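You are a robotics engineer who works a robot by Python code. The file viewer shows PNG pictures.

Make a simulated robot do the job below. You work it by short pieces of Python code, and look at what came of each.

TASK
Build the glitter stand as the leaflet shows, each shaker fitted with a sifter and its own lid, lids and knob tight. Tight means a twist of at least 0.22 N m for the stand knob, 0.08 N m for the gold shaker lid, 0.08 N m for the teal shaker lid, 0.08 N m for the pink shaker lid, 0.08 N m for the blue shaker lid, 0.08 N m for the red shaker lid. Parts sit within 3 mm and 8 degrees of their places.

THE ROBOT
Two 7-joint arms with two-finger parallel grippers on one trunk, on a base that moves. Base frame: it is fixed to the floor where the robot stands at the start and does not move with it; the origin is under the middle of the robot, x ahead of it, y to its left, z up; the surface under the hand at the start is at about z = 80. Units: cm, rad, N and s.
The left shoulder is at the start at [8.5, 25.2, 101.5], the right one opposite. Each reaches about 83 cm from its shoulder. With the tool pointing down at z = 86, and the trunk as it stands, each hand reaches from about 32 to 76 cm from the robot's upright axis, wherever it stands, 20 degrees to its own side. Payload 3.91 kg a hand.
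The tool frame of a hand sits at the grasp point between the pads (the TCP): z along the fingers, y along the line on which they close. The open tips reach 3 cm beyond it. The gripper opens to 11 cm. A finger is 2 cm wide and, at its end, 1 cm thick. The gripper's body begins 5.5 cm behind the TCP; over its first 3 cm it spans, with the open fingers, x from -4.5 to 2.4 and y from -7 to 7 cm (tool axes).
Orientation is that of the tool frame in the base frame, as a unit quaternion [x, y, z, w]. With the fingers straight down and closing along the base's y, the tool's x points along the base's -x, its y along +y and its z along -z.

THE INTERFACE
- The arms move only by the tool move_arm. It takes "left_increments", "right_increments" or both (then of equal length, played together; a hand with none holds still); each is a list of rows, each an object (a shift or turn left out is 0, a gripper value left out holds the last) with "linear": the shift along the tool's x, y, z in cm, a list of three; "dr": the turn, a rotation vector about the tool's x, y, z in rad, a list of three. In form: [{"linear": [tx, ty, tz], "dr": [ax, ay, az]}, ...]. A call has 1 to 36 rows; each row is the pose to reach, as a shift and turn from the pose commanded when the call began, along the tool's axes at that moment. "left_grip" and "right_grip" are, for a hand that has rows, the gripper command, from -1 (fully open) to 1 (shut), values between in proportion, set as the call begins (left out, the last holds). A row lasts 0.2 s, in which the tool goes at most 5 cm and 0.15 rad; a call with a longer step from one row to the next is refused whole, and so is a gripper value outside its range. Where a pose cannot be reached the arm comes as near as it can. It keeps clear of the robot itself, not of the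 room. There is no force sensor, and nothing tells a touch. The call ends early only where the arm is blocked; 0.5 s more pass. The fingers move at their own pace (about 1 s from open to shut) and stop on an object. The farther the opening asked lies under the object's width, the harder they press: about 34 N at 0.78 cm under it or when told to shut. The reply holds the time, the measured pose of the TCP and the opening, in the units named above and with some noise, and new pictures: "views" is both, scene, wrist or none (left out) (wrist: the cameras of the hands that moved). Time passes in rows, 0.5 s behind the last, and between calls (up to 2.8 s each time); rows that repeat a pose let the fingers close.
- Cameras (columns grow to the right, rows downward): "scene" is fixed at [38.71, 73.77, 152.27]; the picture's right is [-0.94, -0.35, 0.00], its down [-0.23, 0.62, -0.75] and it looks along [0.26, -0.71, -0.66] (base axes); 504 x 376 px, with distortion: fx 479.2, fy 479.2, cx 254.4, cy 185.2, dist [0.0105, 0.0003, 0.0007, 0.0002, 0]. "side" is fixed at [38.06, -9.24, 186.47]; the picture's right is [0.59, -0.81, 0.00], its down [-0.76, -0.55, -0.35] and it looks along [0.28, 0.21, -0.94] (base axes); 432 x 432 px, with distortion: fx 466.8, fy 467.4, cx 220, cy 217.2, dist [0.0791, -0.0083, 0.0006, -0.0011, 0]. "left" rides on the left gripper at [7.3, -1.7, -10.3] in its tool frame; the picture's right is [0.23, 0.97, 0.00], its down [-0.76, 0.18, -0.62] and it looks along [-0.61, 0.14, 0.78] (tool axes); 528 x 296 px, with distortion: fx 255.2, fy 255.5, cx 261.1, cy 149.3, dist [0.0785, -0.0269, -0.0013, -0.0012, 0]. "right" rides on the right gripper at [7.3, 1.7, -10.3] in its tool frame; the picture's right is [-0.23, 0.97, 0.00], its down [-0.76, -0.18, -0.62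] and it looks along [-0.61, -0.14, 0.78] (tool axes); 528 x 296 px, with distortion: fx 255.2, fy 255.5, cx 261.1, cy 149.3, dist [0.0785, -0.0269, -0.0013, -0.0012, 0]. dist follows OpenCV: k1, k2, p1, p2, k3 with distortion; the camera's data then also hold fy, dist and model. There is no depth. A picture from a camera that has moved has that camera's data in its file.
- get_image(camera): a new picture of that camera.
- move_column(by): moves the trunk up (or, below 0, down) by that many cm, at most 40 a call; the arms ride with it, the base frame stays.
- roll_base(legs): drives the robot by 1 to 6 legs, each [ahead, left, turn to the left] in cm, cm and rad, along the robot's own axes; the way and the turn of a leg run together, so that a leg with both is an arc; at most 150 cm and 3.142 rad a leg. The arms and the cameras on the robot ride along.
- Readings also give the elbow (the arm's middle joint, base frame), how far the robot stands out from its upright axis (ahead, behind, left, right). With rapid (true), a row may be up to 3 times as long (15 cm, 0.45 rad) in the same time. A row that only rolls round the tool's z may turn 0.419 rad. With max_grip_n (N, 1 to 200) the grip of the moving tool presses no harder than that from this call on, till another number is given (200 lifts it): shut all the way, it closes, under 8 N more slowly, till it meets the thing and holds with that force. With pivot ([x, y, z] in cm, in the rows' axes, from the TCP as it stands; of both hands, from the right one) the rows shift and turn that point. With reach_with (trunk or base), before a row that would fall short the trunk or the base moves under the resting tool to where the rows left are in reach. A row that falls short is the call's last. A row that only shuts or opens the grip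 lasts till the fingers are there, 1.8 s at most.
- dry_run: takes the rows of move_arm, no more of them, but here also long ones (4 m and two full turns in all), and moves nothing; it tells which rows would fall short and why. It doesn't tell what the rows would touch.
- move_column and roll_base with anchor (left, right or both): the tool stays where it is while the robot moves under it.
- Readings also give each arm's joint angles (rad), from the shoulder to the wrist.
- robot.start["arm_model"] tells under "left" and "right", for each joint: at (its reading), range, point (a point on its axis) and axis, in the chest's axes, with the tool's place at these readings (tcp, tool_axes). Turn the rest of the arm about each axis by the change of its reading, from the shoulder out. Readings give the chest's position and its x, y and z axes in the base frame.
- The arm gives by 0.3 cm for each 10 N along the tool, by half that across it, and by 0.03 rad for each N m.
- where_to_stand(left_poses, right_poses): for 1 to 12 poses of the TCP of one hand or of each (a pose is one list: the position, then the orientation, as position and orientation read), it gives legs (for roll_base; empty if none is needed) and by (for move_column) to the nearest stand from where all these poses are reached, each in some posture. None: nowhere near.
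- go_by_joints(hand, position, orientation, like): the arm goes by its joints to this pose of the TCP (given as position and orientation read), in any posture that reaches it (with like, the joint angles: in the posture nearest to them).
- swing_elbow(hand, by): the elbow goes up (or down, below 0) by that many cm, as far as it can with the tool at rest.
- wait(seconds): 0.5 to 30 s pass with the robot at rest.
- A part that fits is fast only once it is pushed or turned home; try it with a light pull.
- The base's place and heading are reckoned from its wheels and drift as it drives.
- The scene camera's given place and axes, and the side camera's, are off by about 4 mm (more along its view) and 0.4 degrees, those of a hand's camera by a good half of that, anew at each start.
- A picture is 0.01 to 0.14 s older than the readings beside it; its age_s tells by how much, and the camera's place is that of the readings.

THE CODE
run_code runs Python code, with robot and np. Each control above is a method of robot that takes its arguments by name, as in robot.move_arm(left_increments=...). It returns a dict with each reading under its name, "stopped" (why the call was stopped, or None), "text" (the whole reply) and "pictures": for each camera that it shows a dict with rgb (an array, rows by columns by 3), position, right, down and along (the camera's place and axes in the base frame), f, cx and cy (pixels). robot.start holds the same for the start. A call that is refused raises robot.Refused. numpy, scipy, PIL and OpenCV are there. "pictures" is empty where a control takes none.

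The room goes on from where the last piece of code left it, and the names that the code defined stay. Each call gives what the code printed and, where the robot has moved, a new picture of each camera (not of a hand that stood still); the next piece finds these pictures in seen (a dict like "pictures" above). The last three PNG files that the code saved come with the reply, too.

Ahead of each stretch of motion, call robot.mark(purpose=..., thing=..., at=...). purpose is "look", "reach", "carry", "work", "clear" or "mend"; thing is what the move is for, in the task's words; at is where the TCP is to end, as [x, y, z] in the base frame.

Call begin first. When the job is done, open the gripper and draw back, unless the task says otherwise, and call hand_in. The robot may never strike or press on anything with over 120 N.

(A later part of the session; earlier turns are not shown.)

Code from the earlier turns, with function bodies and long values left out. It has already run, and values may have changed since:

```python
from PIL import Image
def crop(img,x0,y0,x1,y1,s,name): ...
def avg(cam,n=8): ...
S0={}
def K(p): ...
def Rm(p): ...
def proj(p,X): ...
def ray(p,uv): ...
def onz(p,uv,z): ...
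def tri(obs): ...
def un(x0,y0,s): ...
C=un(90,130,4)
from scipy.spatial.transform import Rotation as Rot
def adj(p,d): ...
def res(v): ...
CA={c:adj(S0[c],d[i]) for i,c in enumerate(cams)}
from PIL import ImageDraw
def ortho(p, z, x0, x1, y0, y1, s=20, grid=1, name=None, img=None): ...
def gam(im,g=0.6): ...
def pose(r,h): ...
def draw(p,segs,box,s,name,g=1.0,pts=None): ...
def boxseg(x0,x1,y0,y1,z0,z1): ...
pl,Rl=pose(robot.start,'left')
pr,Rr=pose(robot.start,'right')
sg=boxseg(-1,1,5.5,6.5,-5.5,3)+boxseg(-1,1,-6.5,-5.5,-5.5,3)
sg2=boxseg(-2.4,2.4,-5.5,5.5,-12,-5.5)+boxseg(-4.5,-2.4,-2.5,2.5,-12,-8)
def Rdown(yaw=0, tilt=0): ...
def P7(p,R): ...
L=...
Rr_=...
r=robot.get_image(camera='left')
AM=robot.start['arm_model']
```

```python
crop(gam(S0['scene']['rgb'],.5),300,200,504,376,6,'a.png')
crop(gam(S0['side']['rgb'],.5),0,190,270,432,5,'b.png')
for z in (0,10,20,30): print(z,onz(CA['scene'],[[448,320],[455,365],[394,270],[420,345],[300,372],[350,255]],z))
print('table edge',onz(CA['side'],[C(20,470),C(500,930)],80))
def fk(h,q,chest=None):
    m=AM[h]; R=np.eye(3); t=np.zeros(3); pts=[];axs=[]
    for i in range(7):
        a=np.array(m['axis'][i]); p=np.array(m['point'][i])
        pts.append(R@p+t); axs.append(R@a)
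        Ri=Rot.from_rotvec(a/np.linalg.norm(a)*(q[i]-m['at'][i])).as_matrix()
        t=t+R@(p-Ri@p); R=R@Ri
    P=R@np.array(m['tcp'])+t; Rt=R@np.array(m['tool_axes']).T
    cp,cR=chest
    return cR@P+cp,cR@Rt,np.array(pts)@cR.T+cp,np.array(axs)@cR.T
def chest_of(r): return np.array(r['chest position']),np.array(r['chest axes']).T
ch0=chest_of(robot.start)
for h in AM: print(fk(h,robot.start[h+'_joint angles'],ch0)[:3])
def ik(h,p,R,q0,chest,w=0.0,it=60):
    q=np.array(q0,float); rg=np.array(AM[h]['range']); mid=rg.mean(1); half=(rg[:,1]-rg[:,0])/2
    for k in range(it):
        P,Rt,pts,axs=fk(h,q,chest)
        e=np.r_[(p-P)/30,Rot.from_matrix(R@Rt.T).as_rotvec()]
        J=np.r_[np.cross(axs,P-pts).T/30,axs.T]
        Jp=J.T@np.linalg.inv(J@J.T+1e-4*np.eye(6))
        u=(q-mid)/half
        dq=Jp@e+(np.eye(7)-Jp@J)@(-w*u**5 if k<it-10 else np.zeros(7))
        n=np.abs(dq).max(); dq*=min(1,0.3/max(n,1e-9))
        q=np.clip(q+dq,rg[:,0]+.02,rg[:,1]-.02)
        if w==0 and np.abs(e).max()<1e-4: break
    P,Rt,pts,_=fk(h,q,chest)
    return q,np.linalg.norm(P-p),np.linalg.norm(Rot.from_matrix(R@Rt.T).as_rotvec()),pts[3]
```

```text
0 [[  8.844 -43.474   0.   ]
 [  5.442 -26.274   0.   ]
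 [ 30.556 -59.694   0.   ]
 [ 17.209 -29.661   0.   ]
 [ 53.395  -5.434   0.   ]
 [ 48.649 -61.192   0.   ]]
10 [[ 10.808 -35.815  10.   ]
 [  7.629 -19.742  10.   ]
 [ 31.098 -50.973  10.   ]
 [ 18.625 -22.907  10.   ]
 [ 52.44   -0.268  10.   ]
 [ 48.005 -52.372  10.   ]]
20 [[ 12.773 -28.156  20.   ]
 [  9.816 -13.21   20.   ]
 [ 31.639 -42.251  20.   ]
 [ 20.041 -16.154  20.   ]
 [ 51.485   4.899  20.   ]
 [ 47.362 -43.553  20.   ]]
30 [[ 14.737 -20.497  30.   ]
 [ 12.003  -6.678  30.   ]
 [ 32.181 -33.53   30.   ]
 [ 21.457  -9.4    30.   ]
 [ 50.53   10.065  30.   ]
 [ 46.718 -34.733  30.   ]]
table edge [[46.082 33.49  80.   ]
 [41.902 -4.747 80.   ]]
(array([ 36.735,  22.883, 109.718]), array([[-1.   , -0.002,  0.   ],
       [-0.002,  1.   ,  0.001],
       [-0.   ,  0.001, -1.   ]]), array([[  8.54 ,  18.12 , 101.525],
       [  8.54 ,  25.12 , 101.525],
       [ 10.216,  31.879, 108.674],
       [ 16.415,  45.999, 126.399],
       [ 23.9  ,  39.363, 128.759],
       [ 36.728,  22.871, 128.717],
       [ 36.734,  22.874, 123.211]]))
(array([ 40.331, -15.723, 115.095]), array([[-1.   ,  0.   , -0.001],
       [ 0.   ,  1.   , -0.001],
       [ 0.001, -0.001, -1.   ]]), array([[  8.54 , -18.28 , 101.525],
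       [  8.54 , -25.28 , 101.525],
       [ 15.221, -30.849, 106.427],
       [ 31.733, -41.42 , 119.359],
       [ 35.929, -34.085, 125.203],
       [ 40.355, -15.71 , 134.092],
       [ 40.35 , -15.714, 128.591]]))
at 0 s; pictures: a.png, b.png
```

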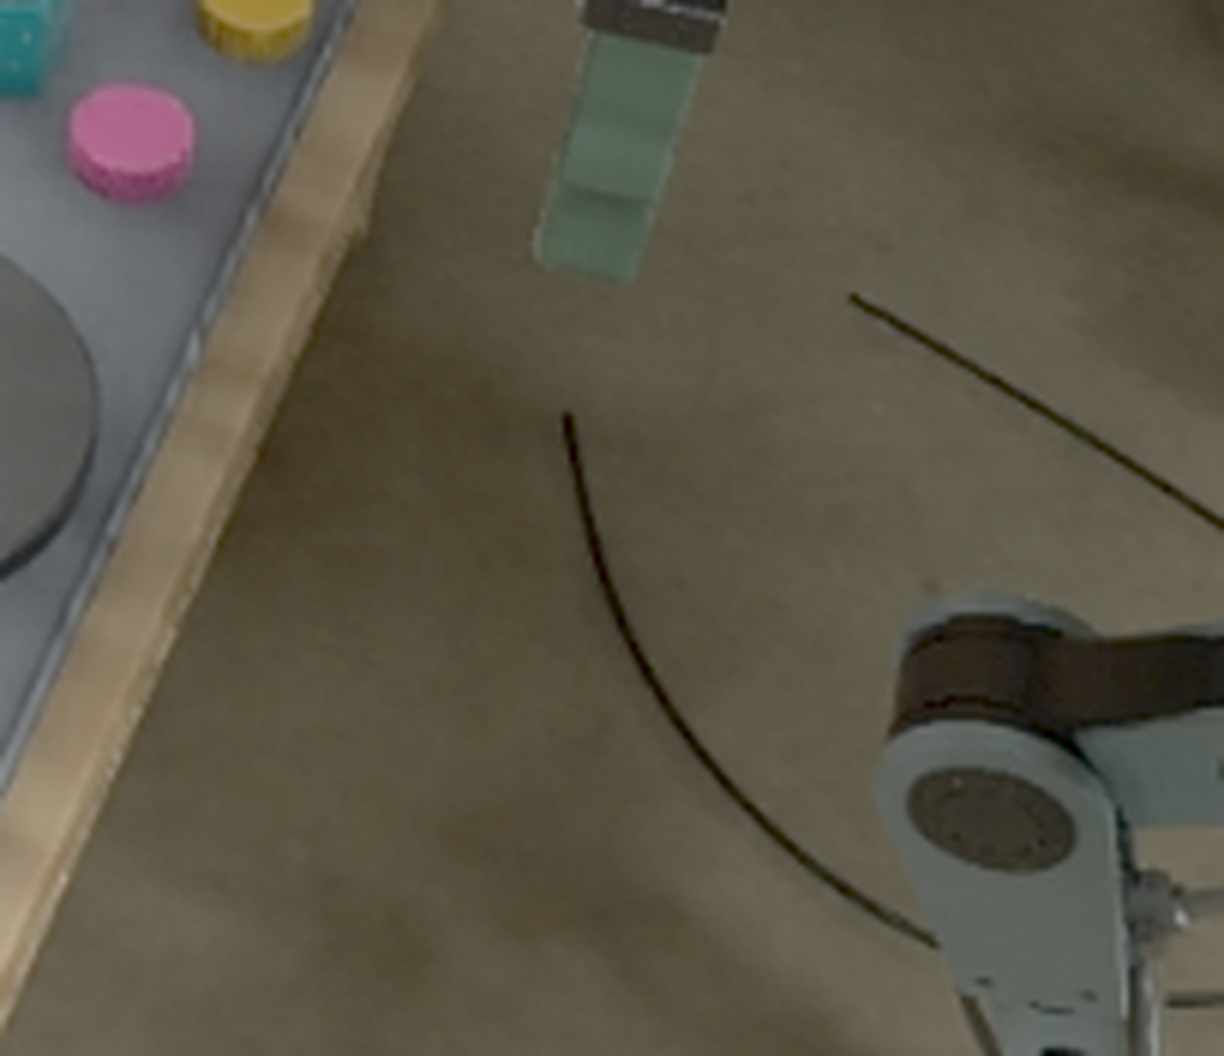

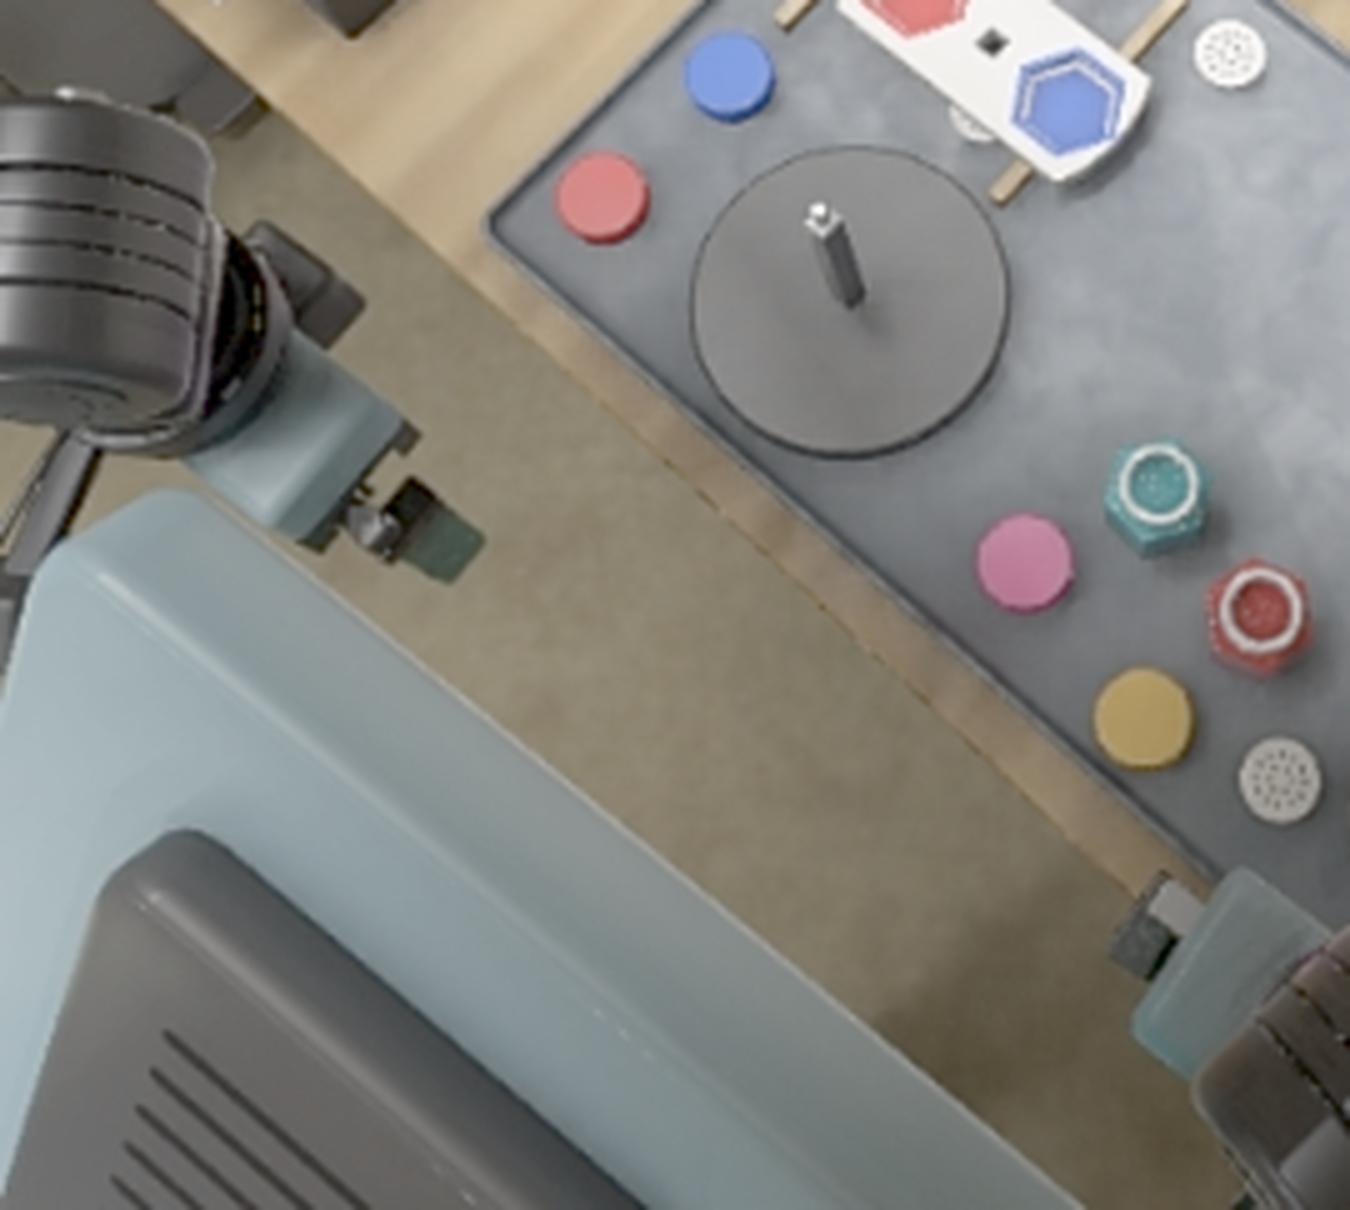

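```python
def grid(z,col): 
    o=[(np.array([[x,y,z] for y in np.linspace(-40,40,9)]),col if x!=30 else (255,255,0)) for x in (0,10,20,30,40)]
    o+=[(np.array([[x,y,z] for x in np.linspace(0,40,5)]),col if y!=0 else (255,255,255)) for y in range(-40,41,20)]
    return o
draw(CA['scene'],grid(20,(0,255,0)),(250,100,504,376),4,'a.png',.45)
draw(CA['side'],grid(20,(0,255,0)),(0,150,300,432),4,'b.png',.5)
for z in (10,20,30,40,50,60): print(z,onz(CA['left'],[[252,0],[357,60],[375,100]],z))
def reach(h,p,R,shift):
    ch=(ch0[0]+np.array(shift),ch0[1])
    q,e,a,el=ik(h,np.array(p),R,robot.start[h+'_joint angles'],ch,w=.1)
    return round(e,1),round(q[3],2),round(q[5],2)
for sh in ([5,5,0],[7,8,0],[9,8,0],[9,12,0],[12,10,0]):
    print(sh,'L',[reach('left',p,Rdown(),sh) for p in ([76.8,20.1,86],[76.2,11.2,83.6],[75.6,30.8,84],[52,20,104])],'R',[reach('right',p,Rdown(30),sh) for p in ([73.9,-11.9,86],[71.1,-28.7,84],[55.5,18.4,100],[59,21,90],[55.5,13.6,104])])
```

```text
10 [[47.209 22.455 10.   ]
 [58.569 70.514 10.   ]
 [73.969 87.49  10.   ]]
20 [[45.582 22.351 20.   ]
 [55.908 66.033 20.   ]
 [69.905 81.462 20.   ]]
30 [[43.956 22.248 30.   ]
 [53.247 61.552 30.   ]
 [65.841 75.435 30.   ]]
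40 [[42.329 22.145 40.   ]
 [50.585 57.071 40.   ]
 [61.777 69.407 40.   ]]
50 [[40.703 22.042 50.   ]
 [47.924 52.59  50.   ]
 [57.713 63.38  50.   ]]
60 [[39.076 21.939 60.   ]
 [45.263 48.109 60.   ]
 [53.649 57.352 60.   ]]
[5, 5, 0] L [(np.float64(20.7), np.float64(0.87), np.float64(-1.57)), (np.float64(26.9), np.float64(0.96), np.float64(-1.53)), (np.float64(11.5), np.float64(0.83), np.float64(-1.52)), (np.float64(0.1), np.float64(1.77), np.float64(-1.62))] R [(np.float64(0.0), np.float64(0.82), np.float64(1.62)), (np.float64(0.0), np.float64(1.07), np.float64(1.59)), (np.float64(0.0), np.float64(0.95), np.float64(1.74)), (np.float64(0.0), np.float64(0.74), np.float64(1.64)), (np.float64(0.0), np.float64(1.08), np.float64(1.79))]
[7, 8, 0] L [(np.float64(20.1), np.float64(0.98), np.float64(-1.56)), (np.float64(27.1), np.float64(1.05), np.float64(-1.53)), (np.float64(9.8), np.float64(0.98), np.float64(-1.51)), (np.float64(1.5), np.float64(1.81), np.float64(-1.63))] R [(np.float64(0.0), np.float64(1.03), np.float64(1.61)), (np.float64(0.0), np.float64(1.17), np.float64(1.6)), (np.float64(0.0), np.float64(1.19), np.float64(1.72)), (np.float64(0.0), np.float64(1.05), np.float64(1.61)), (np.float64(0.0), np.float64(1.28), np.float64(1.78))]
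[9, 8, 0] L [(np.float64(17.4), np.float64(1.07), np.float64(-1.56)), (np.float64(24.8), np.float64(1.12), np.float64(-1.53)), (np.float64(6.6), np.float64(1.1), np.float64(-1.49)), (np.float64(0.9), np.float64(1.88), np.float64(-1.6))] R [(np.float64(0.0), np.float64(1.17), np.float64(1.6)), (np.float64(0.0), np.float64(1.29), np.float64(1.6)), (np.float64(0.0), np.float64(1.28), np.float64(1.71)), (np.float64(0.0), np.float64(1.15), np.float64(1.6)), (np.float64(0.0), np.float64(1.37), np.float64(1.77))]
[9, 12, 0] L [(np.float64(20.9), np.float64(1.08), np.float64(-1.56)), (np.float64(28.6), np.float64(1.13), np.float64(-1.53)), (np.float64(9.9), np.float64(1.11), np.float64(-1.51)), (np.float64(4.3), np.float64(1.83), np.float64(-1.62))] R [(np.float64(0.0), np.float64(1.18), np.float64(1.61)), (np.float64(0.0), np.float64(1.23), np.float64(1.6)), (np.float64(0.0), np.float64(1.42), np.float64(1.71)), (np.float64(0.0), np.float64(1.32), np.float64(1.59)), (np.float64(0.0), np.float64(1.49), np.float64(1.78))]
[12, 10, 0] L [(np.float64(15.6), np.float64(1.21), np.float64(-1.55)), (np.float64(23.7), np.float64(1.24), np.float64(-1.52)), (np.float64(4.2), np.float64(1.27), np.float64(-1.46)), (np.float64(1.7), np.float64(1.95), np.float64(-1.58))] R [(np.float64(0.0), np.float64(1.36), np.float64(1.6)), (np.float64(0.0), np.float64(1.43), np.float64(1.6)), (np.float64(0.0), np.float64(1.47), np.float64(1.7)), (np.float64(0.0), np.float64(1.37), np.float64(1.58)), (np.float64(0.0), np.float64(1.54), np.float64(1.76))]
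at 0 s; pictures: a.png, b.png
```

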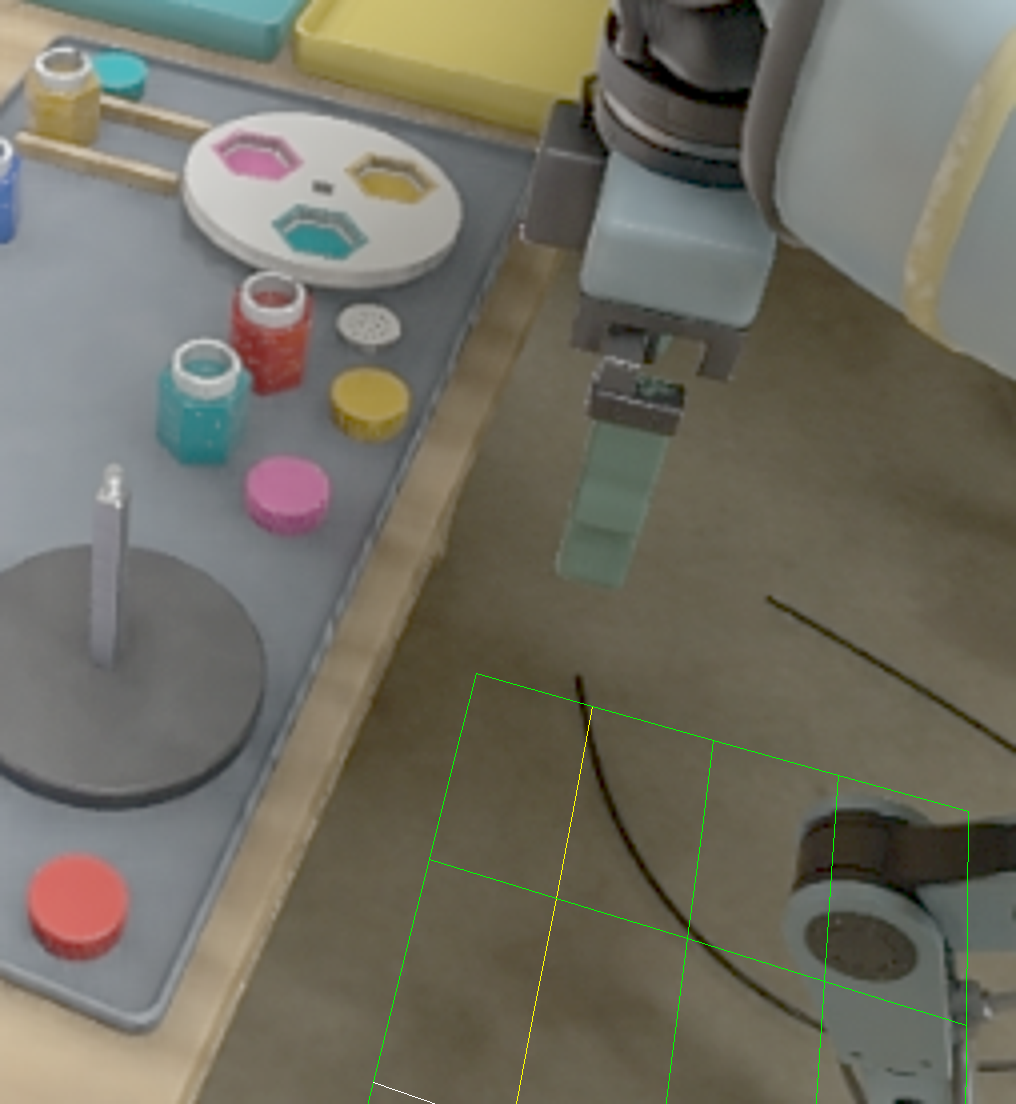

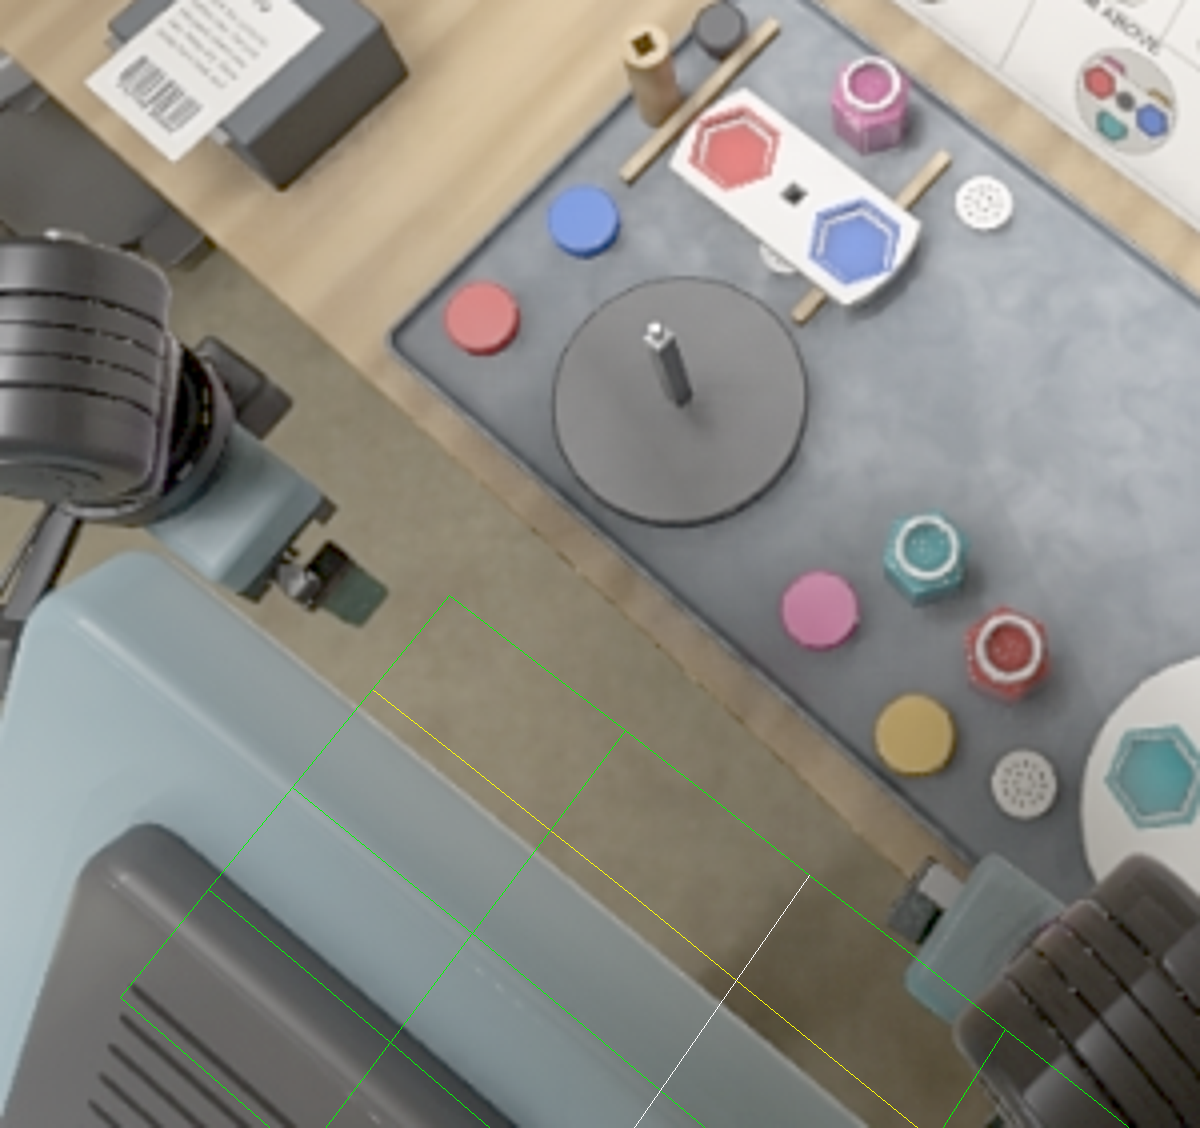

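```python
qLm=np.array([2.4,0.5,1.3,1.4,0.9,-1.7,1.6])
print(fk('left',[2.813,0.592,1.349,1.712,0.908,-2.011,1.806],ch0)[:2])
def reach(h,p,R,shift,q0=None):
    ch=(ch0[0]+np.array(shift),ch0[1])
    q,e,a,el=ik(h,np.array(p),R,q0 if q0 is not None else robot.start[h+'_joint angles'],ch,w=.1)
    return f"e{e:.1f} {np.round(q,2)} el{np.round(el)}"
for sh in ([8,4,0],[10,5,0]):
    print(sh)
    for p in ([76.8,20.1,86],[76.8,20.1,100],[76.2,11.2,83.6],[75.6,30.8,84],[52,20,104],[50.7,18.4,90],[52.8,30.8,84]): print(' L',p,reach('left',p,Rdown(),sh,qLm))
    for p in ([73.9,-11.9,86],[71.1,-28.7,84],[55.5,18.4,100],[59,21,90],[55.5,13.6,104],[48.3,-3.7,84],[54,-20,85]): print(' R',p,reach('right',p,Rdown(30),sh))
def rows_to(h,targets,cur):
    p0,R0=cur
    return [dict(linear=[float(a) for a in R0.T@(np.array(p)-p0)],dr=[float(a) for a in Rot.from_matrix(R0.T@R).as_rotvec()]) for p,R in targets]
for p in ([76.8,20.1,86],[55.5,18.4,100],[66,16,86]):
    print(robot.dry_run(left_increments=rows_to('left',[(p,Rdown())],(pl,Rl)))['text'])
print(robot.dry_run(right_increments=rows_to('right',[([55.5,18.4,100],Rdown(30))],(pr,Rr)))['text'])
```

```text
(array([ 15.646,  69.047, 130.591]), array([[-0.873,  0.411,  0.263],
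       [-0.441, -0.895, -0.067],
       [ 0.208, -0.175,  0.962]]))
[8, 4, 0]
 L [76.8, 20.1, 86] e0.0 [ 2.04  0.2  -1.04  0.83  1.11 -1.83  0.53] el[50. 33. 98.]
 L [76.8, 20.1, 100] e0.0 [ 2.36  0.08 -1.13  0.52  1.25 -1.95  0.42] el[ 49.  29. 109.]
 L [76.2, 11.2, 83.6] e0.0 [ 2.01 -0.02 -0.97  0.69  0.98 -1.79  0.59] el[50. 26. 97.]
 L [75.6, 30.8, 84] e0.0 [ 1.97  0.45 -1.03  1.    1.16 -1.82  0.44] el[47. 41. 96.]
 L [52, 20, 104] e0.0 [ 2.59  0.67 -1.4   1.89  2.02 -1.86  1.31] el[ 42.  47. 113.]
 L [50.7, 18.4, 90] e0.0 [ 2.3   0.7  -1.46  2.12  1.75 -1.68  1.44] el[ 44.  48. 105.]
 L [52.8, 30.8, 84] e0.0 [ 1.98  1.03 -1.28  2.13  1.54 -1.72  1.08] el[36. 56. 98.]
 R [73.9, -11.9, 86] e0.0 [ 2.26  0.35 -1.61  1.06 -1.5   1.6  -2.95] el[ 49. -30. 104.]
 R [71.1, -28.7, 84] e0.0 [ 2.21  0.74 -1.57  1.27 -1.56  1.59 -2.98] el[ 43. -42. 102.]
 R [55.5, 18.4, 100] e0.0 [ 2.56 -0.24 -1.5   1.06 -1.24  1.73 -2.32] el[ 46. -10. 113.]
 R [59, 21, 90] e0.0 [ 2.36 -0.35 -1.58  0.89 -1.39  1.62 -2.42] el[ 46.  -7. 107.]
 R [55.5, 13.6, 104] e0.0 [ 2.61 -0.1  -1.47  1.18 -1.19  1.78 -2.32] el[ 46. -15. 116.]
 R [48.3, -3.7, 84] e0.0 [ 2.28  0.5  -1.63  2.13 -1.5   1.52 -2.04] el[ 47. -35. 104.]
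 R [54, -20, 85] e0.0 [ 2.23  0.95 -1.55  2.08 -1.52  1.61 -2.53] el[ 38. -47. 103.]
[10, 5, 0]
 L [76.8, 20.1, 86] e0.0 [ 2.06  0.27 -1.18  0.99  1.27 -1.8   0.66] el[51. 36. 99.]
 L [76.8, 20.1, 100] e0.0 [ 2.39  0.19 -1.36  0.76  1.53 -1.9   0.58] el[ 51.  34. 109.]
 L [76.2, 11.2, 83.6] e0.0 [ 2.01  0.05 -1.1   0.86  1.13 -1.79  0.72] el[52. 29. 97.]
 L [75.6, 30.8, 84] e0.0 [ 2.    0.52 -1.16  1.14  1.29 -1.79  0.56] el[48. 44. 97.]
 L [52, 20, 104] e0.0 [ 2.59  0.66 -1.37  1.95  2.05 -1.85  1.39] el[ 44.  48. 113.]
 L [50.7, 18.4, 90] e0.0 [ 2.3   0.68 -1.45  2.18  1.76 -1.67  1.52] el[ 46.  49. 105.]
 L [52.8, 30.8, 84] e0.0 [ 1.98  1.04 -1.28  2.21  1.55 -1.72  1.15] el[38. 57. 98.]
 R [73.9, -11.9, 86] e0.0 [ 2.26  0.43 -1.61  1.21 -1.5   1.6  -2.89] el[ 50. -31. 104.]
 R [71.1, -28.7, 84] e0.0 [ 2.21  0.82 -1.57  1.38 -1.56  1.59 -2.98] el[ 44. -42. 102.]
 R [55.5, 18.4, 100] e0.0 [ 2.56 -0.19 -1.49  1.2  -1.22  1.71 -2.24] el[ 48. -11. 114.]
 R [59, 21, 90] e0.0 [ 2.37 -0.28 -1.58  1.06 -1.38  1.6  -2.32] el[ 49.  -8. 107.]
 R [55.5, 13.6, 104] e0.0 [ 2.62 -0.05 -1.45  1.3  -1.17  1.77 -2.24] el[ 48. -16. 116.]
 R [48.3, -3.7, 84] e0.0 [ 2.28  0.53 -1.62  2.21 -1.5   1.52 -1.99] el[ 49. -35. 104.]
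 R [54, -20, 85] e0.0 [ 2.21  1.01 -1.53  2.16 -1.52  1.62 -2.51] el[ 39. -47. 102.]
left hand would fall short: row 1 (row 1: joint 2 at its end (1 is at the shoulder); short by 19.4 cm and 0.0 rad; no clear posture reaches the last pose from here; it does with the base 10.0 cm ahead and 0.0 to the left; it does with the tool turned by [0.0, -0.524, 0.0] rad about the base axes; with reach_with the robot looks for a place from which the rows are in reach)
every row is in reach
left hand would fall short: row 1 (row 1: joint 2 at its end (1 is at the shoulder); short by 10.9 cm and 0.0 rad; another posture of the arm reaches the last pose; with reach_with the robot looks for a place from which the rows are in reach)
right hand would fall short: row 1 (row 1: the arm would meet the robot's body; short by 10.1 cm and 0.14 rad; no clear posture reaches the last pose from here; it does with the base 7.1 cm ahead and 7.1 to the left; it does with the tool turned by [0.506, -0.14, 0.0] rad about the base axes; with reach_with the robot looks for a place from which the rows are in reach)
at 0 s; pictures: scene, side
```

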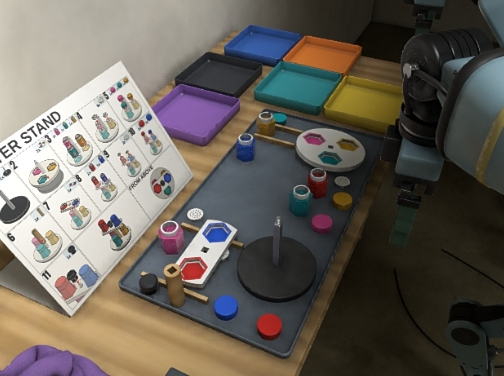

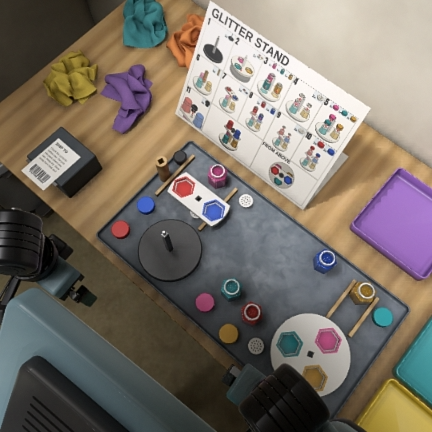

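```python
import pickle,json,time
LOG=[]   # every stored view: dict(tag,cam,pic,tcp pose)
ST={'r':robot.start}
CMD={h:pose(robot.start,h) for h in('left','right')}
CMD['left']=(CMD['left'][0],Rdown()); CMD['right']=(CMD['right'][0],Rdown())
def show(r,hs=('left','right')):
    ST['r']=r
    s=f"t={r['time_s']} stopped={r['stopped']}"
    for h in hs: s+=f"\n {h}: {r[h+'_position']} {r[h+'_orientation']} w={r[h+'_grip_width']} q={r[h+'_joint angles']} el={r[h+'_elbow']}"
    print(s+f"\n chest {r['chest position']} {r['chest axes'][0]} base {r['robot x, y, heading']}")
robot.mark(purpose='reach',thing='lower tier of the stand',at=[53.4,-2.7,115.0])
r=robot.roll_base(legs=[[13,13,0]]); show(r); print(r['text'])
```

```text
t=1.9 stopped=None
 left: [49.51, 35.71, 109.67] [0.0, 1.0, -0.001, 0.001] w=11.01 q=[0.379, 2.398, 0.846, 2.018, 2.487, -1.569, 0.911] el=[29.57, 59.03, 126.44]
 right: [53.31, -2.78, 115.08] [0.0, 1.0, 0.0, 0.0] w=11.0 q=[2.813, 0.592, -1.349, 1.712, -0.908, 2.011, -1.806] el=[44.53, -28.26, 119.42]
 chest [19.66, 12.91, 102.77] [0.8204, -0.0007, -0.5718] base [12.42, 13.09, -0.007]
time_s: 1.9
left_position: [49.51, 35.71, 109.67]
left_orientation: [0.0, 1.0, -0.001, 0.001]
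left_grip_width: 11.01
left_joint angles: [0.379, 2.398, 0.846, 2.018, 2.487, -1.569, 0.911]
left_elbow: [29.57, 59.03, 126.44]
right_position: [53.31, -2.78, 115.08]
right_orientation: [0.0, 1.0, 0.0, 0.0]
right_grip_width: 11.0
right_joint angles: [2.813, 0.592, -1.349, 1.712, -0.908, 2.011, -1.806]
right_elbow: [44.53, -28.26, 119.42]
trunk travel left (down, up): [-27.5, 23.9]
robot x, y, heading: [12.42, 13.09, -0.007]
stands out: [44.7, 31.9, 53.8, 48.5]
chest position: [19.66, 12.91, 102.77]
chest axes: [[0.8204, -0.0007, -0.5718], [0.0012, 1.0, 0.0006], [0.5718, -0.0012, 0.8204]]
at 2 s; pictures: scene, right, left, side
```

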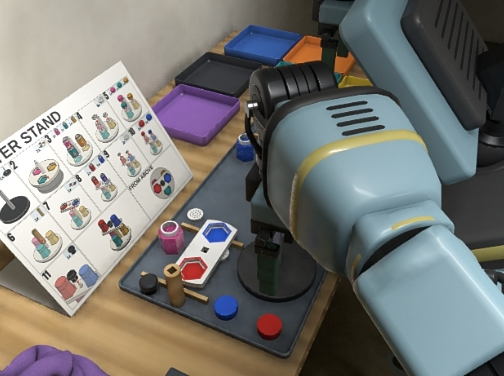

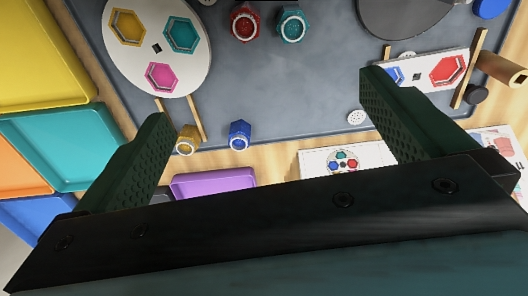

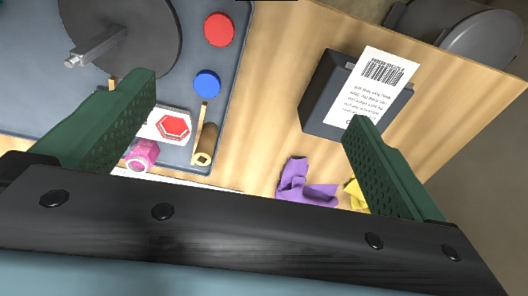

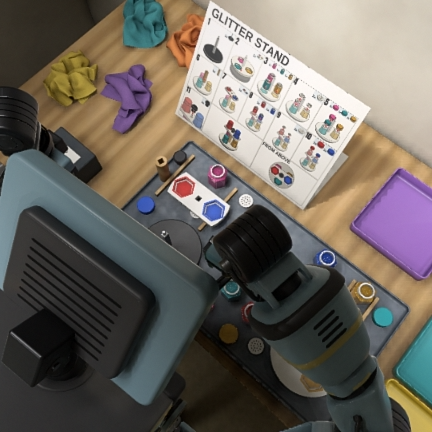

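```python
def snap(cam,tag,n=8,verbose=False):
    ims=[];ps=[];Rs=[]
    for i in range(n):
        p=robot.get_image(camera=cam)['pictures'][cam]
        ims.append(p['rgb'].astype(np.float32)); ps.append(p['position']); Rs.append(Rm(p))
    q=dict(p); q['f32']=np.mean(ims,0); q['rgb']=np.clip(q['f32']+.5,0,255).astype(np.uint8)
    q['position']=np.mean(ps,0); u,s,vt=np.linalg.svd(np.mean(Rs,0)); q['right'],q['down'],q['along']=u@vt
    q['cam']=cam; q['tag']=tag
    if cam in('left','right'): q['w']=ST['r'][cam+'_grip_width']
    if verbose: print(np.array(ps),np.std(Rs,0))
    V[tag]=q
    return q
V={}
for c in S0: S0[c]['cam']=c; V[c+'0']=S0[c]
a=snap('right','R1',8,True); b=snap('left','L1',8,True)
crop(a['rgb'],80,0,528,200,3,'a.png'); crop(b['rgb'],0,0,280,190,5,'b.png')
```

```text
[[ 45.88  -0.85 125.39]
 [ 45.88  -0.85 125.39]
 [ 45.88  -0.85 125.39]
 [ 45.88  -0.85 125.39]
 [ 45.88  -0.85 125.39]
 [ 45.88  -0.85 125.39]
 [ 45.88  -0.85 125.39]
 [ 45.88  -0.85 125.39]] [[0. 0. 0.]
 [0. 0. 0.]
 [0. 0. 0.]]
[[ 42.37  34.18 120.  ]
 [ 42.37  34.18 120.  ]
 [ 42.37  34.18 120.  ]
 [ 42.37  34.18 120.  ]
 [ 42.37  34.18 120.  ]
 [ 42.37  34.18 120.  ]
 [ 42.37  34.18 120.  ]
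 [ 42.37  34.18 120.  ]] [[0. 0. 0.]
 [0. 0. 0.]
 [0. 0. 0.]]
at 2 s; pictures: a.png, b.png
```

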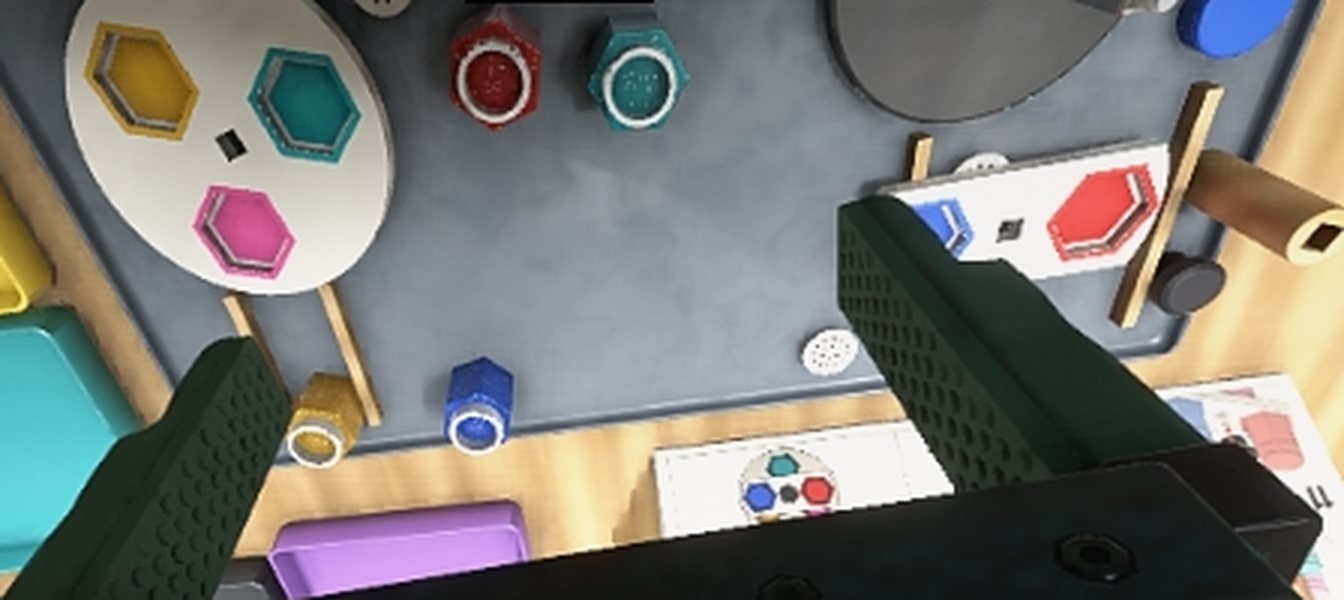

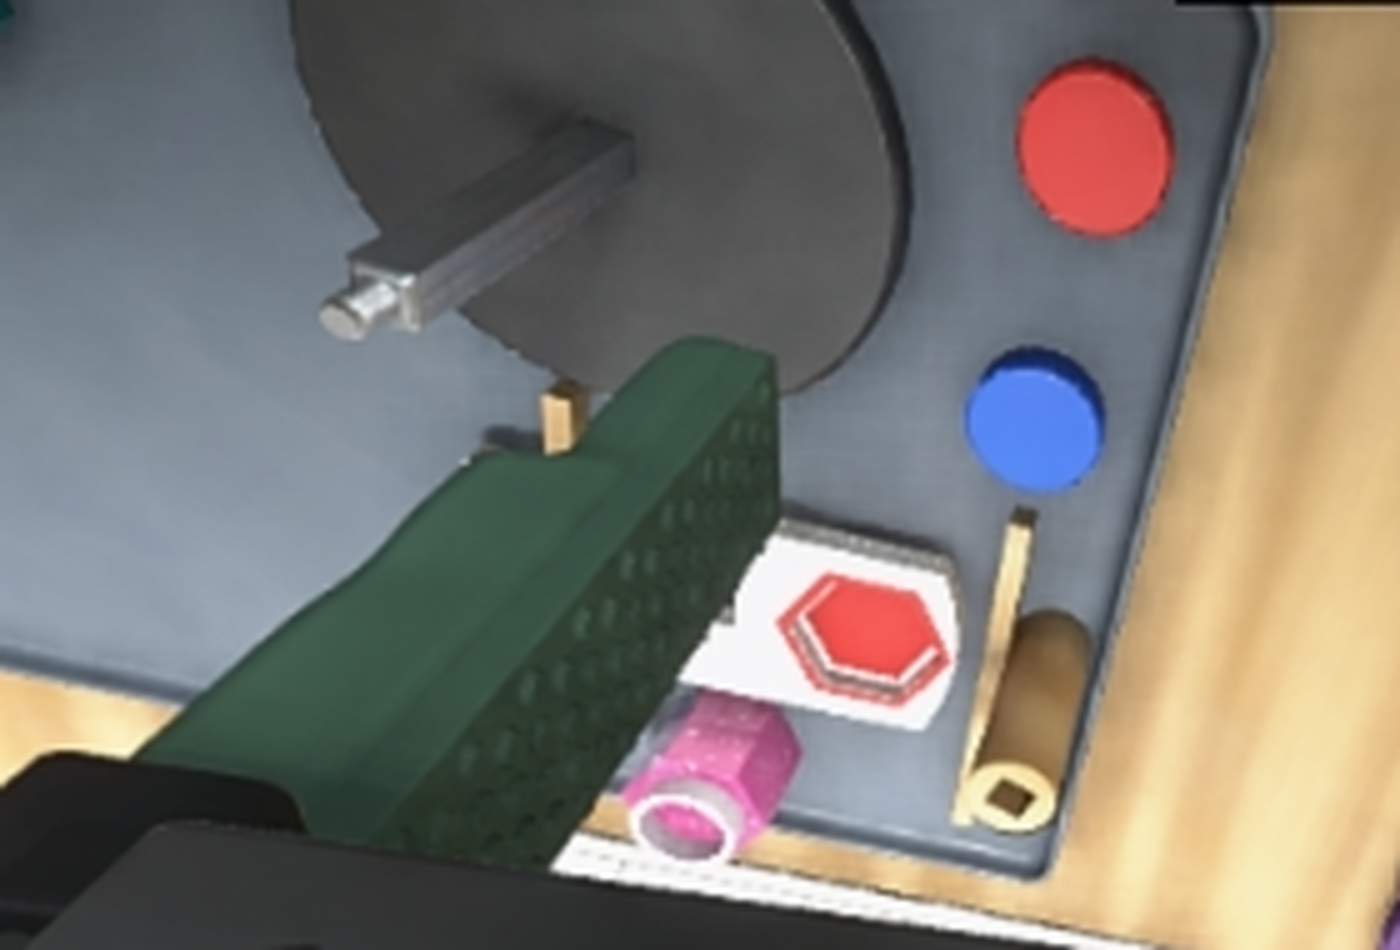

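```python
from scipy.spatial.transform import Slerp
from scipy.interpolate import CubicSpline, PchipInterpolator
def cur(h): return pose(ST['r'],h)
def gcmd(w): return float(np.clip(1-w/5.5,-1,1))
def path(start,wps,v=4.0,wv=0.135,ease=True,nmin=2):
    """smooth rows through waypoints [(p,R),...]; v cm/row peak, wv rad/row peak"""
    P=[start[0]]+[np.array(w[0],float) for w in wps]; Rs=[start[1]]+[w[1] for w in wps]
    rv=[np.zeros(3)]
    cost=[0]
    for i in range(1,len(P)):
        a=np.linalg.norm(Rot.from_matrix(Rs[i-1].T@Rs[i]).as_rotvec())
        vv=wps[i-1][2] if len(wps[i-1])>2 else v
        cost.append(cost[-1]+max(np.linalg.norm(P[i]-P[i-1])/vv,a/wv,1e-3))
    cost=np.array(cost); T=cost[-1]
    sl=Slerp(cost,Rot.from_matrix(Rs))
    f=PchipInterpolator(cost,np.array(P),axis=0) if len(P)>2 else (lambda s:P[0]+(P[1]-P[0])*s/T)
    n=max(nmin,int(np.ceil(T+(1.5 if ease else 0))))
    while True:
        u=np.arange(1,n+1)
        if ease and n>2:
            wgt=np.ones(n); wgt[0]=wgt[-1]=.45
            if n>5: wgt[0]=wgt[-1]=.35; wgt[1]=wgt[-2]=.8
            s=np.cumsum(wgt)/wgt.sum()*T
        else: s=u/n*T
        s=np.clip(s,0,T)
        out=[(f(a),sl(a).as_matrix()) for a in s]
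        pr_=[start]+out
        if all(np.linalg.norm(b[0]-a[0])<4.9 and np.linalg.norm(Rot.from_matrix(a[1].T@b[1]).as_rotvec())<.147 for a,b in zip(pr_,pr_[1:])): return out
        n+=1
def go(h,wps,w=None,v=4.0,wv=.135,dry=False,hold=0,start=None,force=None,ease=True,nmin=2,quiet=False,**kw):
    st=cur(h) if start is None else start
    pts=path(st,wps,v,wv,ease,nmin); pts+=[pts[-1]]*hold
    rows=rows_to(h,pts,st)
    if dry:
        t=robot.dry_run(**{h+'_increments':rows})['text']; print(len(rows),'rows:',t); return t
    a={h+'_increments':rows}
    if w is not None: a[h+'_grip']=gcmd(w)
    if force is not None: a['max_grip_n']=force
    r=robot.move_arm(**a,**kw)
    if quiet: ST['r']=r
    else: show(r,(h,))
    p,R=cur(h); print('  rows',len(rows),'err',p-pts[-1][0],Rot.from_matrix(R@pts[-1][1].T).as_rotvec())
    ex=[l for l in r['text'].split('\n') if not l.startswith(('time_s','left_','right_','trunk travel','robot x','stands out','chest '))]
    if ex: print('  !!',ex)
    return r
def uvec(a): return np.array([np.cos(np.radians(a)),np.sin(np.radians(a)),0])
Rg=Rdown(-18,18)
tip=np.array([55.1,-20.15,83.1])+2.4*uvec(162)+[0,0,8]
tcp=tip-3*Rg[:,2]
print(tcp)
go('right',[(tcp,Rg)],dry=True)
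robot.mark(purpose='reach',thing='lower tier of the stand',at=[float(a) for a in tcp-[0,0,8.6]])
go('right',[(tcp,Rg)],w=7.3)
a=snap('right','R2'); crop(a['rgb'],130,0,430,200,5,'a.png')
```

```text
[ 51.936 -19.122  93.953]
9 rows: every row is in reach
t=4.0 stopped=None
 right: [51.79, -19.06, 94.07] [0.153, 0.976, -0.023, 0.153] w=7.31 q=[2.492, 1.323, -1.475, 2.449, -1.524, 1.719, -1.719] el=[31.63, -43.88, 105.25]
 chest [19.77, 13.06, 102.87] [0.8204, -0.0008, -0.5717] base [12.46, 13.13, -0.007]
  rows 9 err [-0.146  0.062  0.117] [0.003 0.003 0.003]
  !! ["right joints allow a turn about the tool's z of: [4.712, -1.222]"]
at 4 s; pictures: scene, right, side, a.png
```

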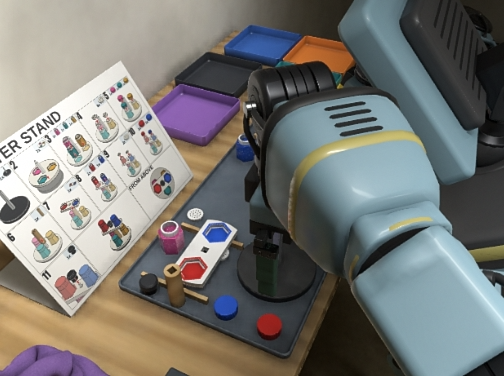

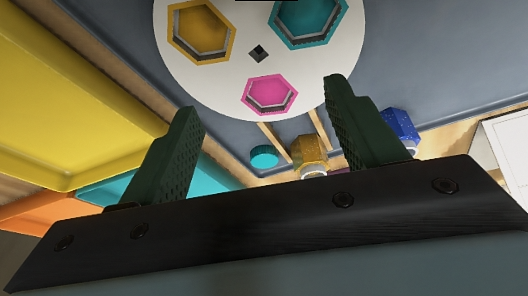

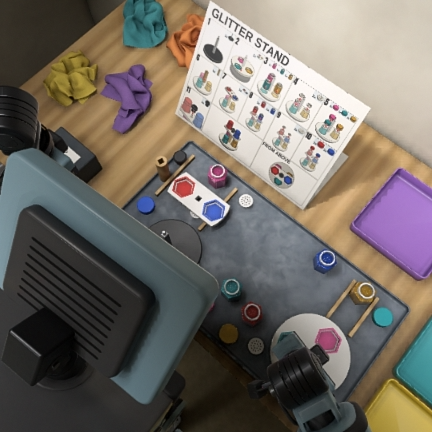

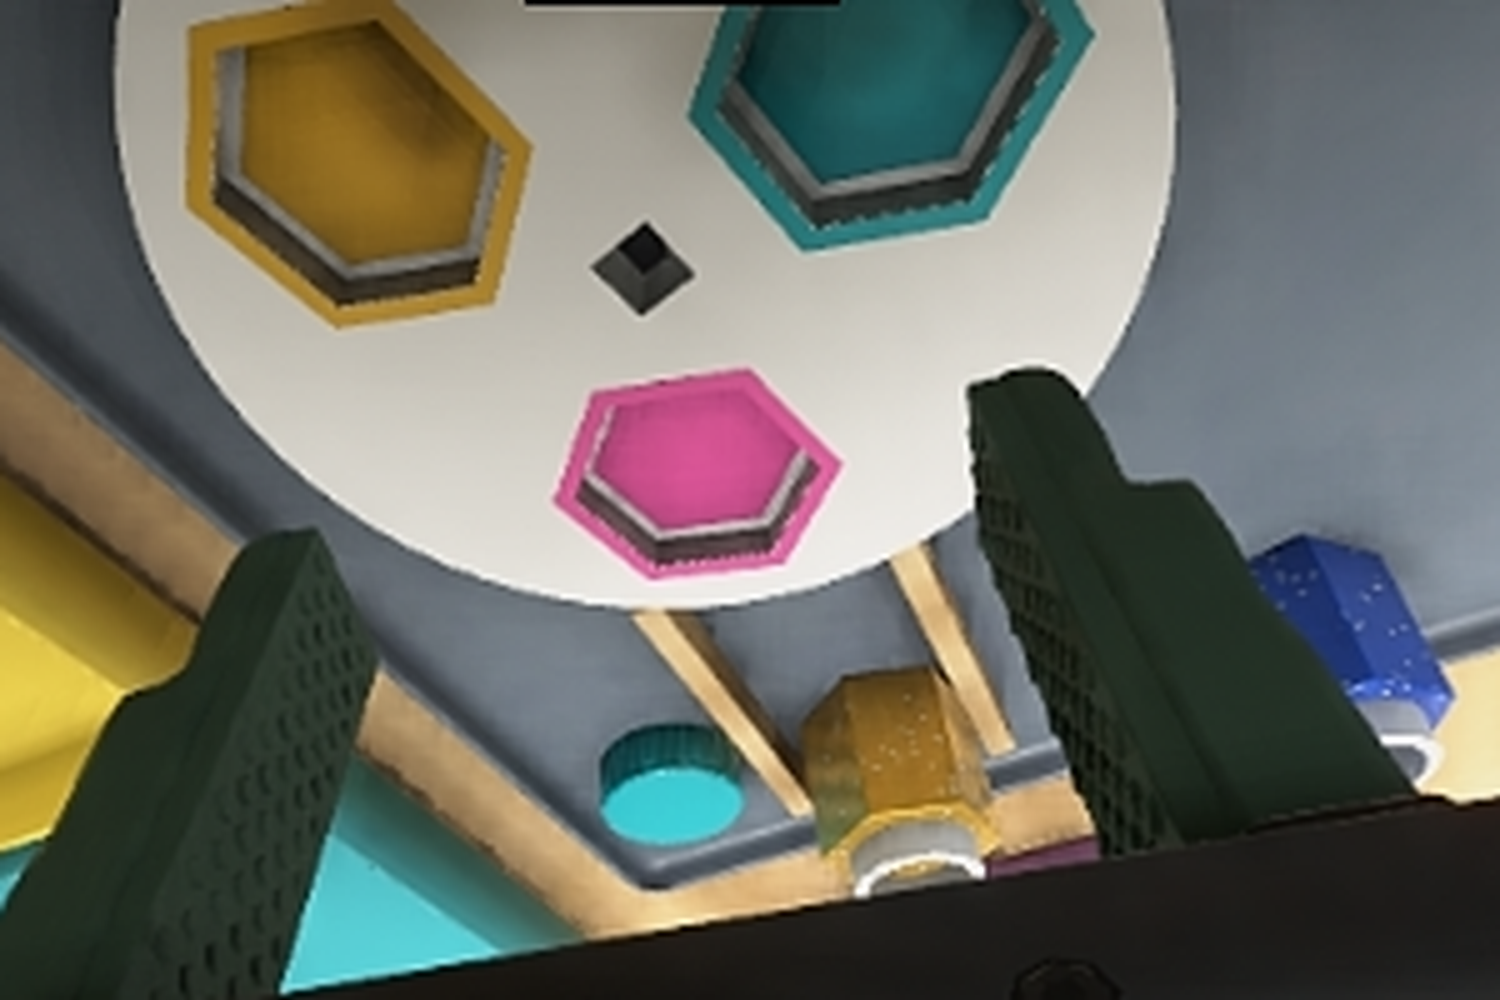

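```python
from scipy.ndimage import map_coordinates, gaussian_filter1d
# nominal hand-eye from the first views
HE={}
for h in('left','right'):
    s=1 if h=='right' else -1
    HE[h]=dict(p=np.array([7.3,1.7*s,-10.3]))
p,R=cur('right'); a=V['R2']; print(R.T@(a['position']-p),Rm(a)@R)
for h in('left','right'):
    p,R=pose(robot.start,h); print(R.T@(S0[h]['position']-p),Rm(S0[h])@R)
def finger_hull(w):
    hs=[]
    for s in(1,-1):
        prof=[(0,3.15),(1.15,3.15),(1.4,0.7),(2.0,0.3),(2.3,-5.5),(0,-5.5)]
        hs.append(np.array([[x,s*(w/2-.1+t),z] for x in(-1.15,1.15) for t,z in prof]))
    return hs
def edge_meas(v,P,T,rng=2.5,minstr=6,chan=None,pol=0):
    img=v.get('f32',v['rgb']).astype(np.float32)
    uv=proj(v,P); t=proj(v,P+0.01*T)-uv; t/=np.linalg.norm(t,axis=1,keepdims=True)+1e-12
    n=np.c_[-t[:,1],t[:,0]]
    ss=np.arange(-rng-1.5,rng+1.501,.25)
    G=uv[:,None,None,:]+ss[None,:,None,None]*n[:,None,None,:]+np.array([-.7,0,.7])[None,None,:,None]*t[:,None,None,:]
    pf=np.stack([map_coordinates(img[...,c],[G[...,1],G[...,0]],order=1,mode='nearest').mean(2) for c in range(3)],-1)
    if chan is not None: pf=(pf@np.array(chan,float))[...,None]
    g=gaussian_filter1d(pf,1.6,axis=1,order=1)*4
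    m=np.linalg.norm(g,axis=2) if not pol else np.maximum(g.sum(2)*pol,0)
    sc=m*np.exp(-.5*(ss/(rng*1.0))**2); sc[:,np.abs(ss)>rng]=0
    pk=(m>=np.roll(m,1,1))&(m>=np.roll(m,-1,1)); sc*=pk
    i=sc.argmax(1); k=np.arange(len(i)); i=np.clip(i,1,len(ss)-2)
    a,b,c=m[k,i-1],m[k,i],m[k,i+1]; off=ss[i]+.25*np.clip(.5*(a-c)/(a-2*b+c-1e-9),-1,1)
    H,W=img.shape[:2]
    ok=(sc[k,i]>0)&(b>minstr)&(uv[:,0]>3)&(uv[:,0]<W-4)&(uv[:,1]>4)&(uv[:,1]<H-4)
    if 'mask' in v:
        ii=np.clip(np.round(uv).astype(int),0,[W-1,H-1]); ok&=~v['mask'][ii[:,1],ii[:,0]]
    return uv+off[:,None]*n,n,ok
def toolview(h):
    s=1 if h=='right' else -1
    q=dict(S0[h]); p,R=pose(robot.start,h)
    q['position']=HEN[h][0]; q['right'],q['down'],q['along']=HEN[h][1]
    return q
```

```text
[  7.248   1.972 -10.127] [[-0.229  0.973 -0.002]
 [-0.762 -0.18  -0.622]
 [-0.606 -0.142  0.783]]
[  7.263  -1.786 -10.281] [[ 0.228  0.974 -0.003]
 [-0.761  0.176 -0.625]
 [-0.608  0.145  0.781]]
[  7.35   1.99 -10.32] [[-0.227  0.974  0.   ]
 [-0.761 -0.177 -0.624]
 [-0.608 -0.142  0.782]]
at 4 s; pictures: none, as the robot has not moved
```

```python
r=ST['r']; print(r['left_position'],r['left_orientation'],r['left_joint angles'],r['left_elbow'],r['chest axes'])
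b2=snap('left','L2',4); print(V['L1']['position'],b2['position']); print(Rm(V['L1']),Rm(b2),Rm(S0['left']),sep='\n')
print(np.abs(b2['f32']-V['L1']['f32']).mean())
ch=(np.array([19.75,13.0,102.75]),ch0[1])
print(fk('right',r['right_joint angles'],ch)[:2]); print(cur('right'))
crop(gam(V['R2']['rgb'],.5),110,60,250,220,9,'a.png');crop(gam(V['R2']['rgb'],.5),300,55,440,190,9,'b.png')
```

```text
[49.69, 35.84, 109.81] [0.0, 1.0, -0.001, 0.001] [0.379, 2.398, 0.845, 2.019, 2.487, -1.567, 0.911] [29.57, 59.03, 126.44] [[0.8204, -0.0008, -0.5717], [0.0011, 1.0, 0.0001], [0.5717, -0.0007, 0.8204]]
[ 42.37  34.18 120.  ] [ 42.46  34.37 119.9 ]
[[-0.226  0.974  0.001]
 [ 0.761  0.176  0.624]
 [ 0.608  0.142 -0.781]]
[[-0.228  0.974 -0.002]
 [ 0.76   0.179  0.624]
 [ 0.608  0.141 -0.781]]
[[-0.23   0.973  0.001]
 [ 0.759  0.179  0.626]
 [ 0.609  0.145 -0.78 ]]
2.214788
(array([ 51.812, -19.03 ,  94.048]), array([[-0.906,  0.306,  0.293],
       [ 0.292,  0.952, -0.09 ],
       [-0.307,  0.004, -0.952]]))
(array([ 51.79, -19.06,  94.07]), array([[-0.906,  0.306,  0.292],
       [ 0.292,  0.952, -0.092],
       [-0.306,  0.002, -0.952]]))
at 4 s; pictures: a.png, b.png
```

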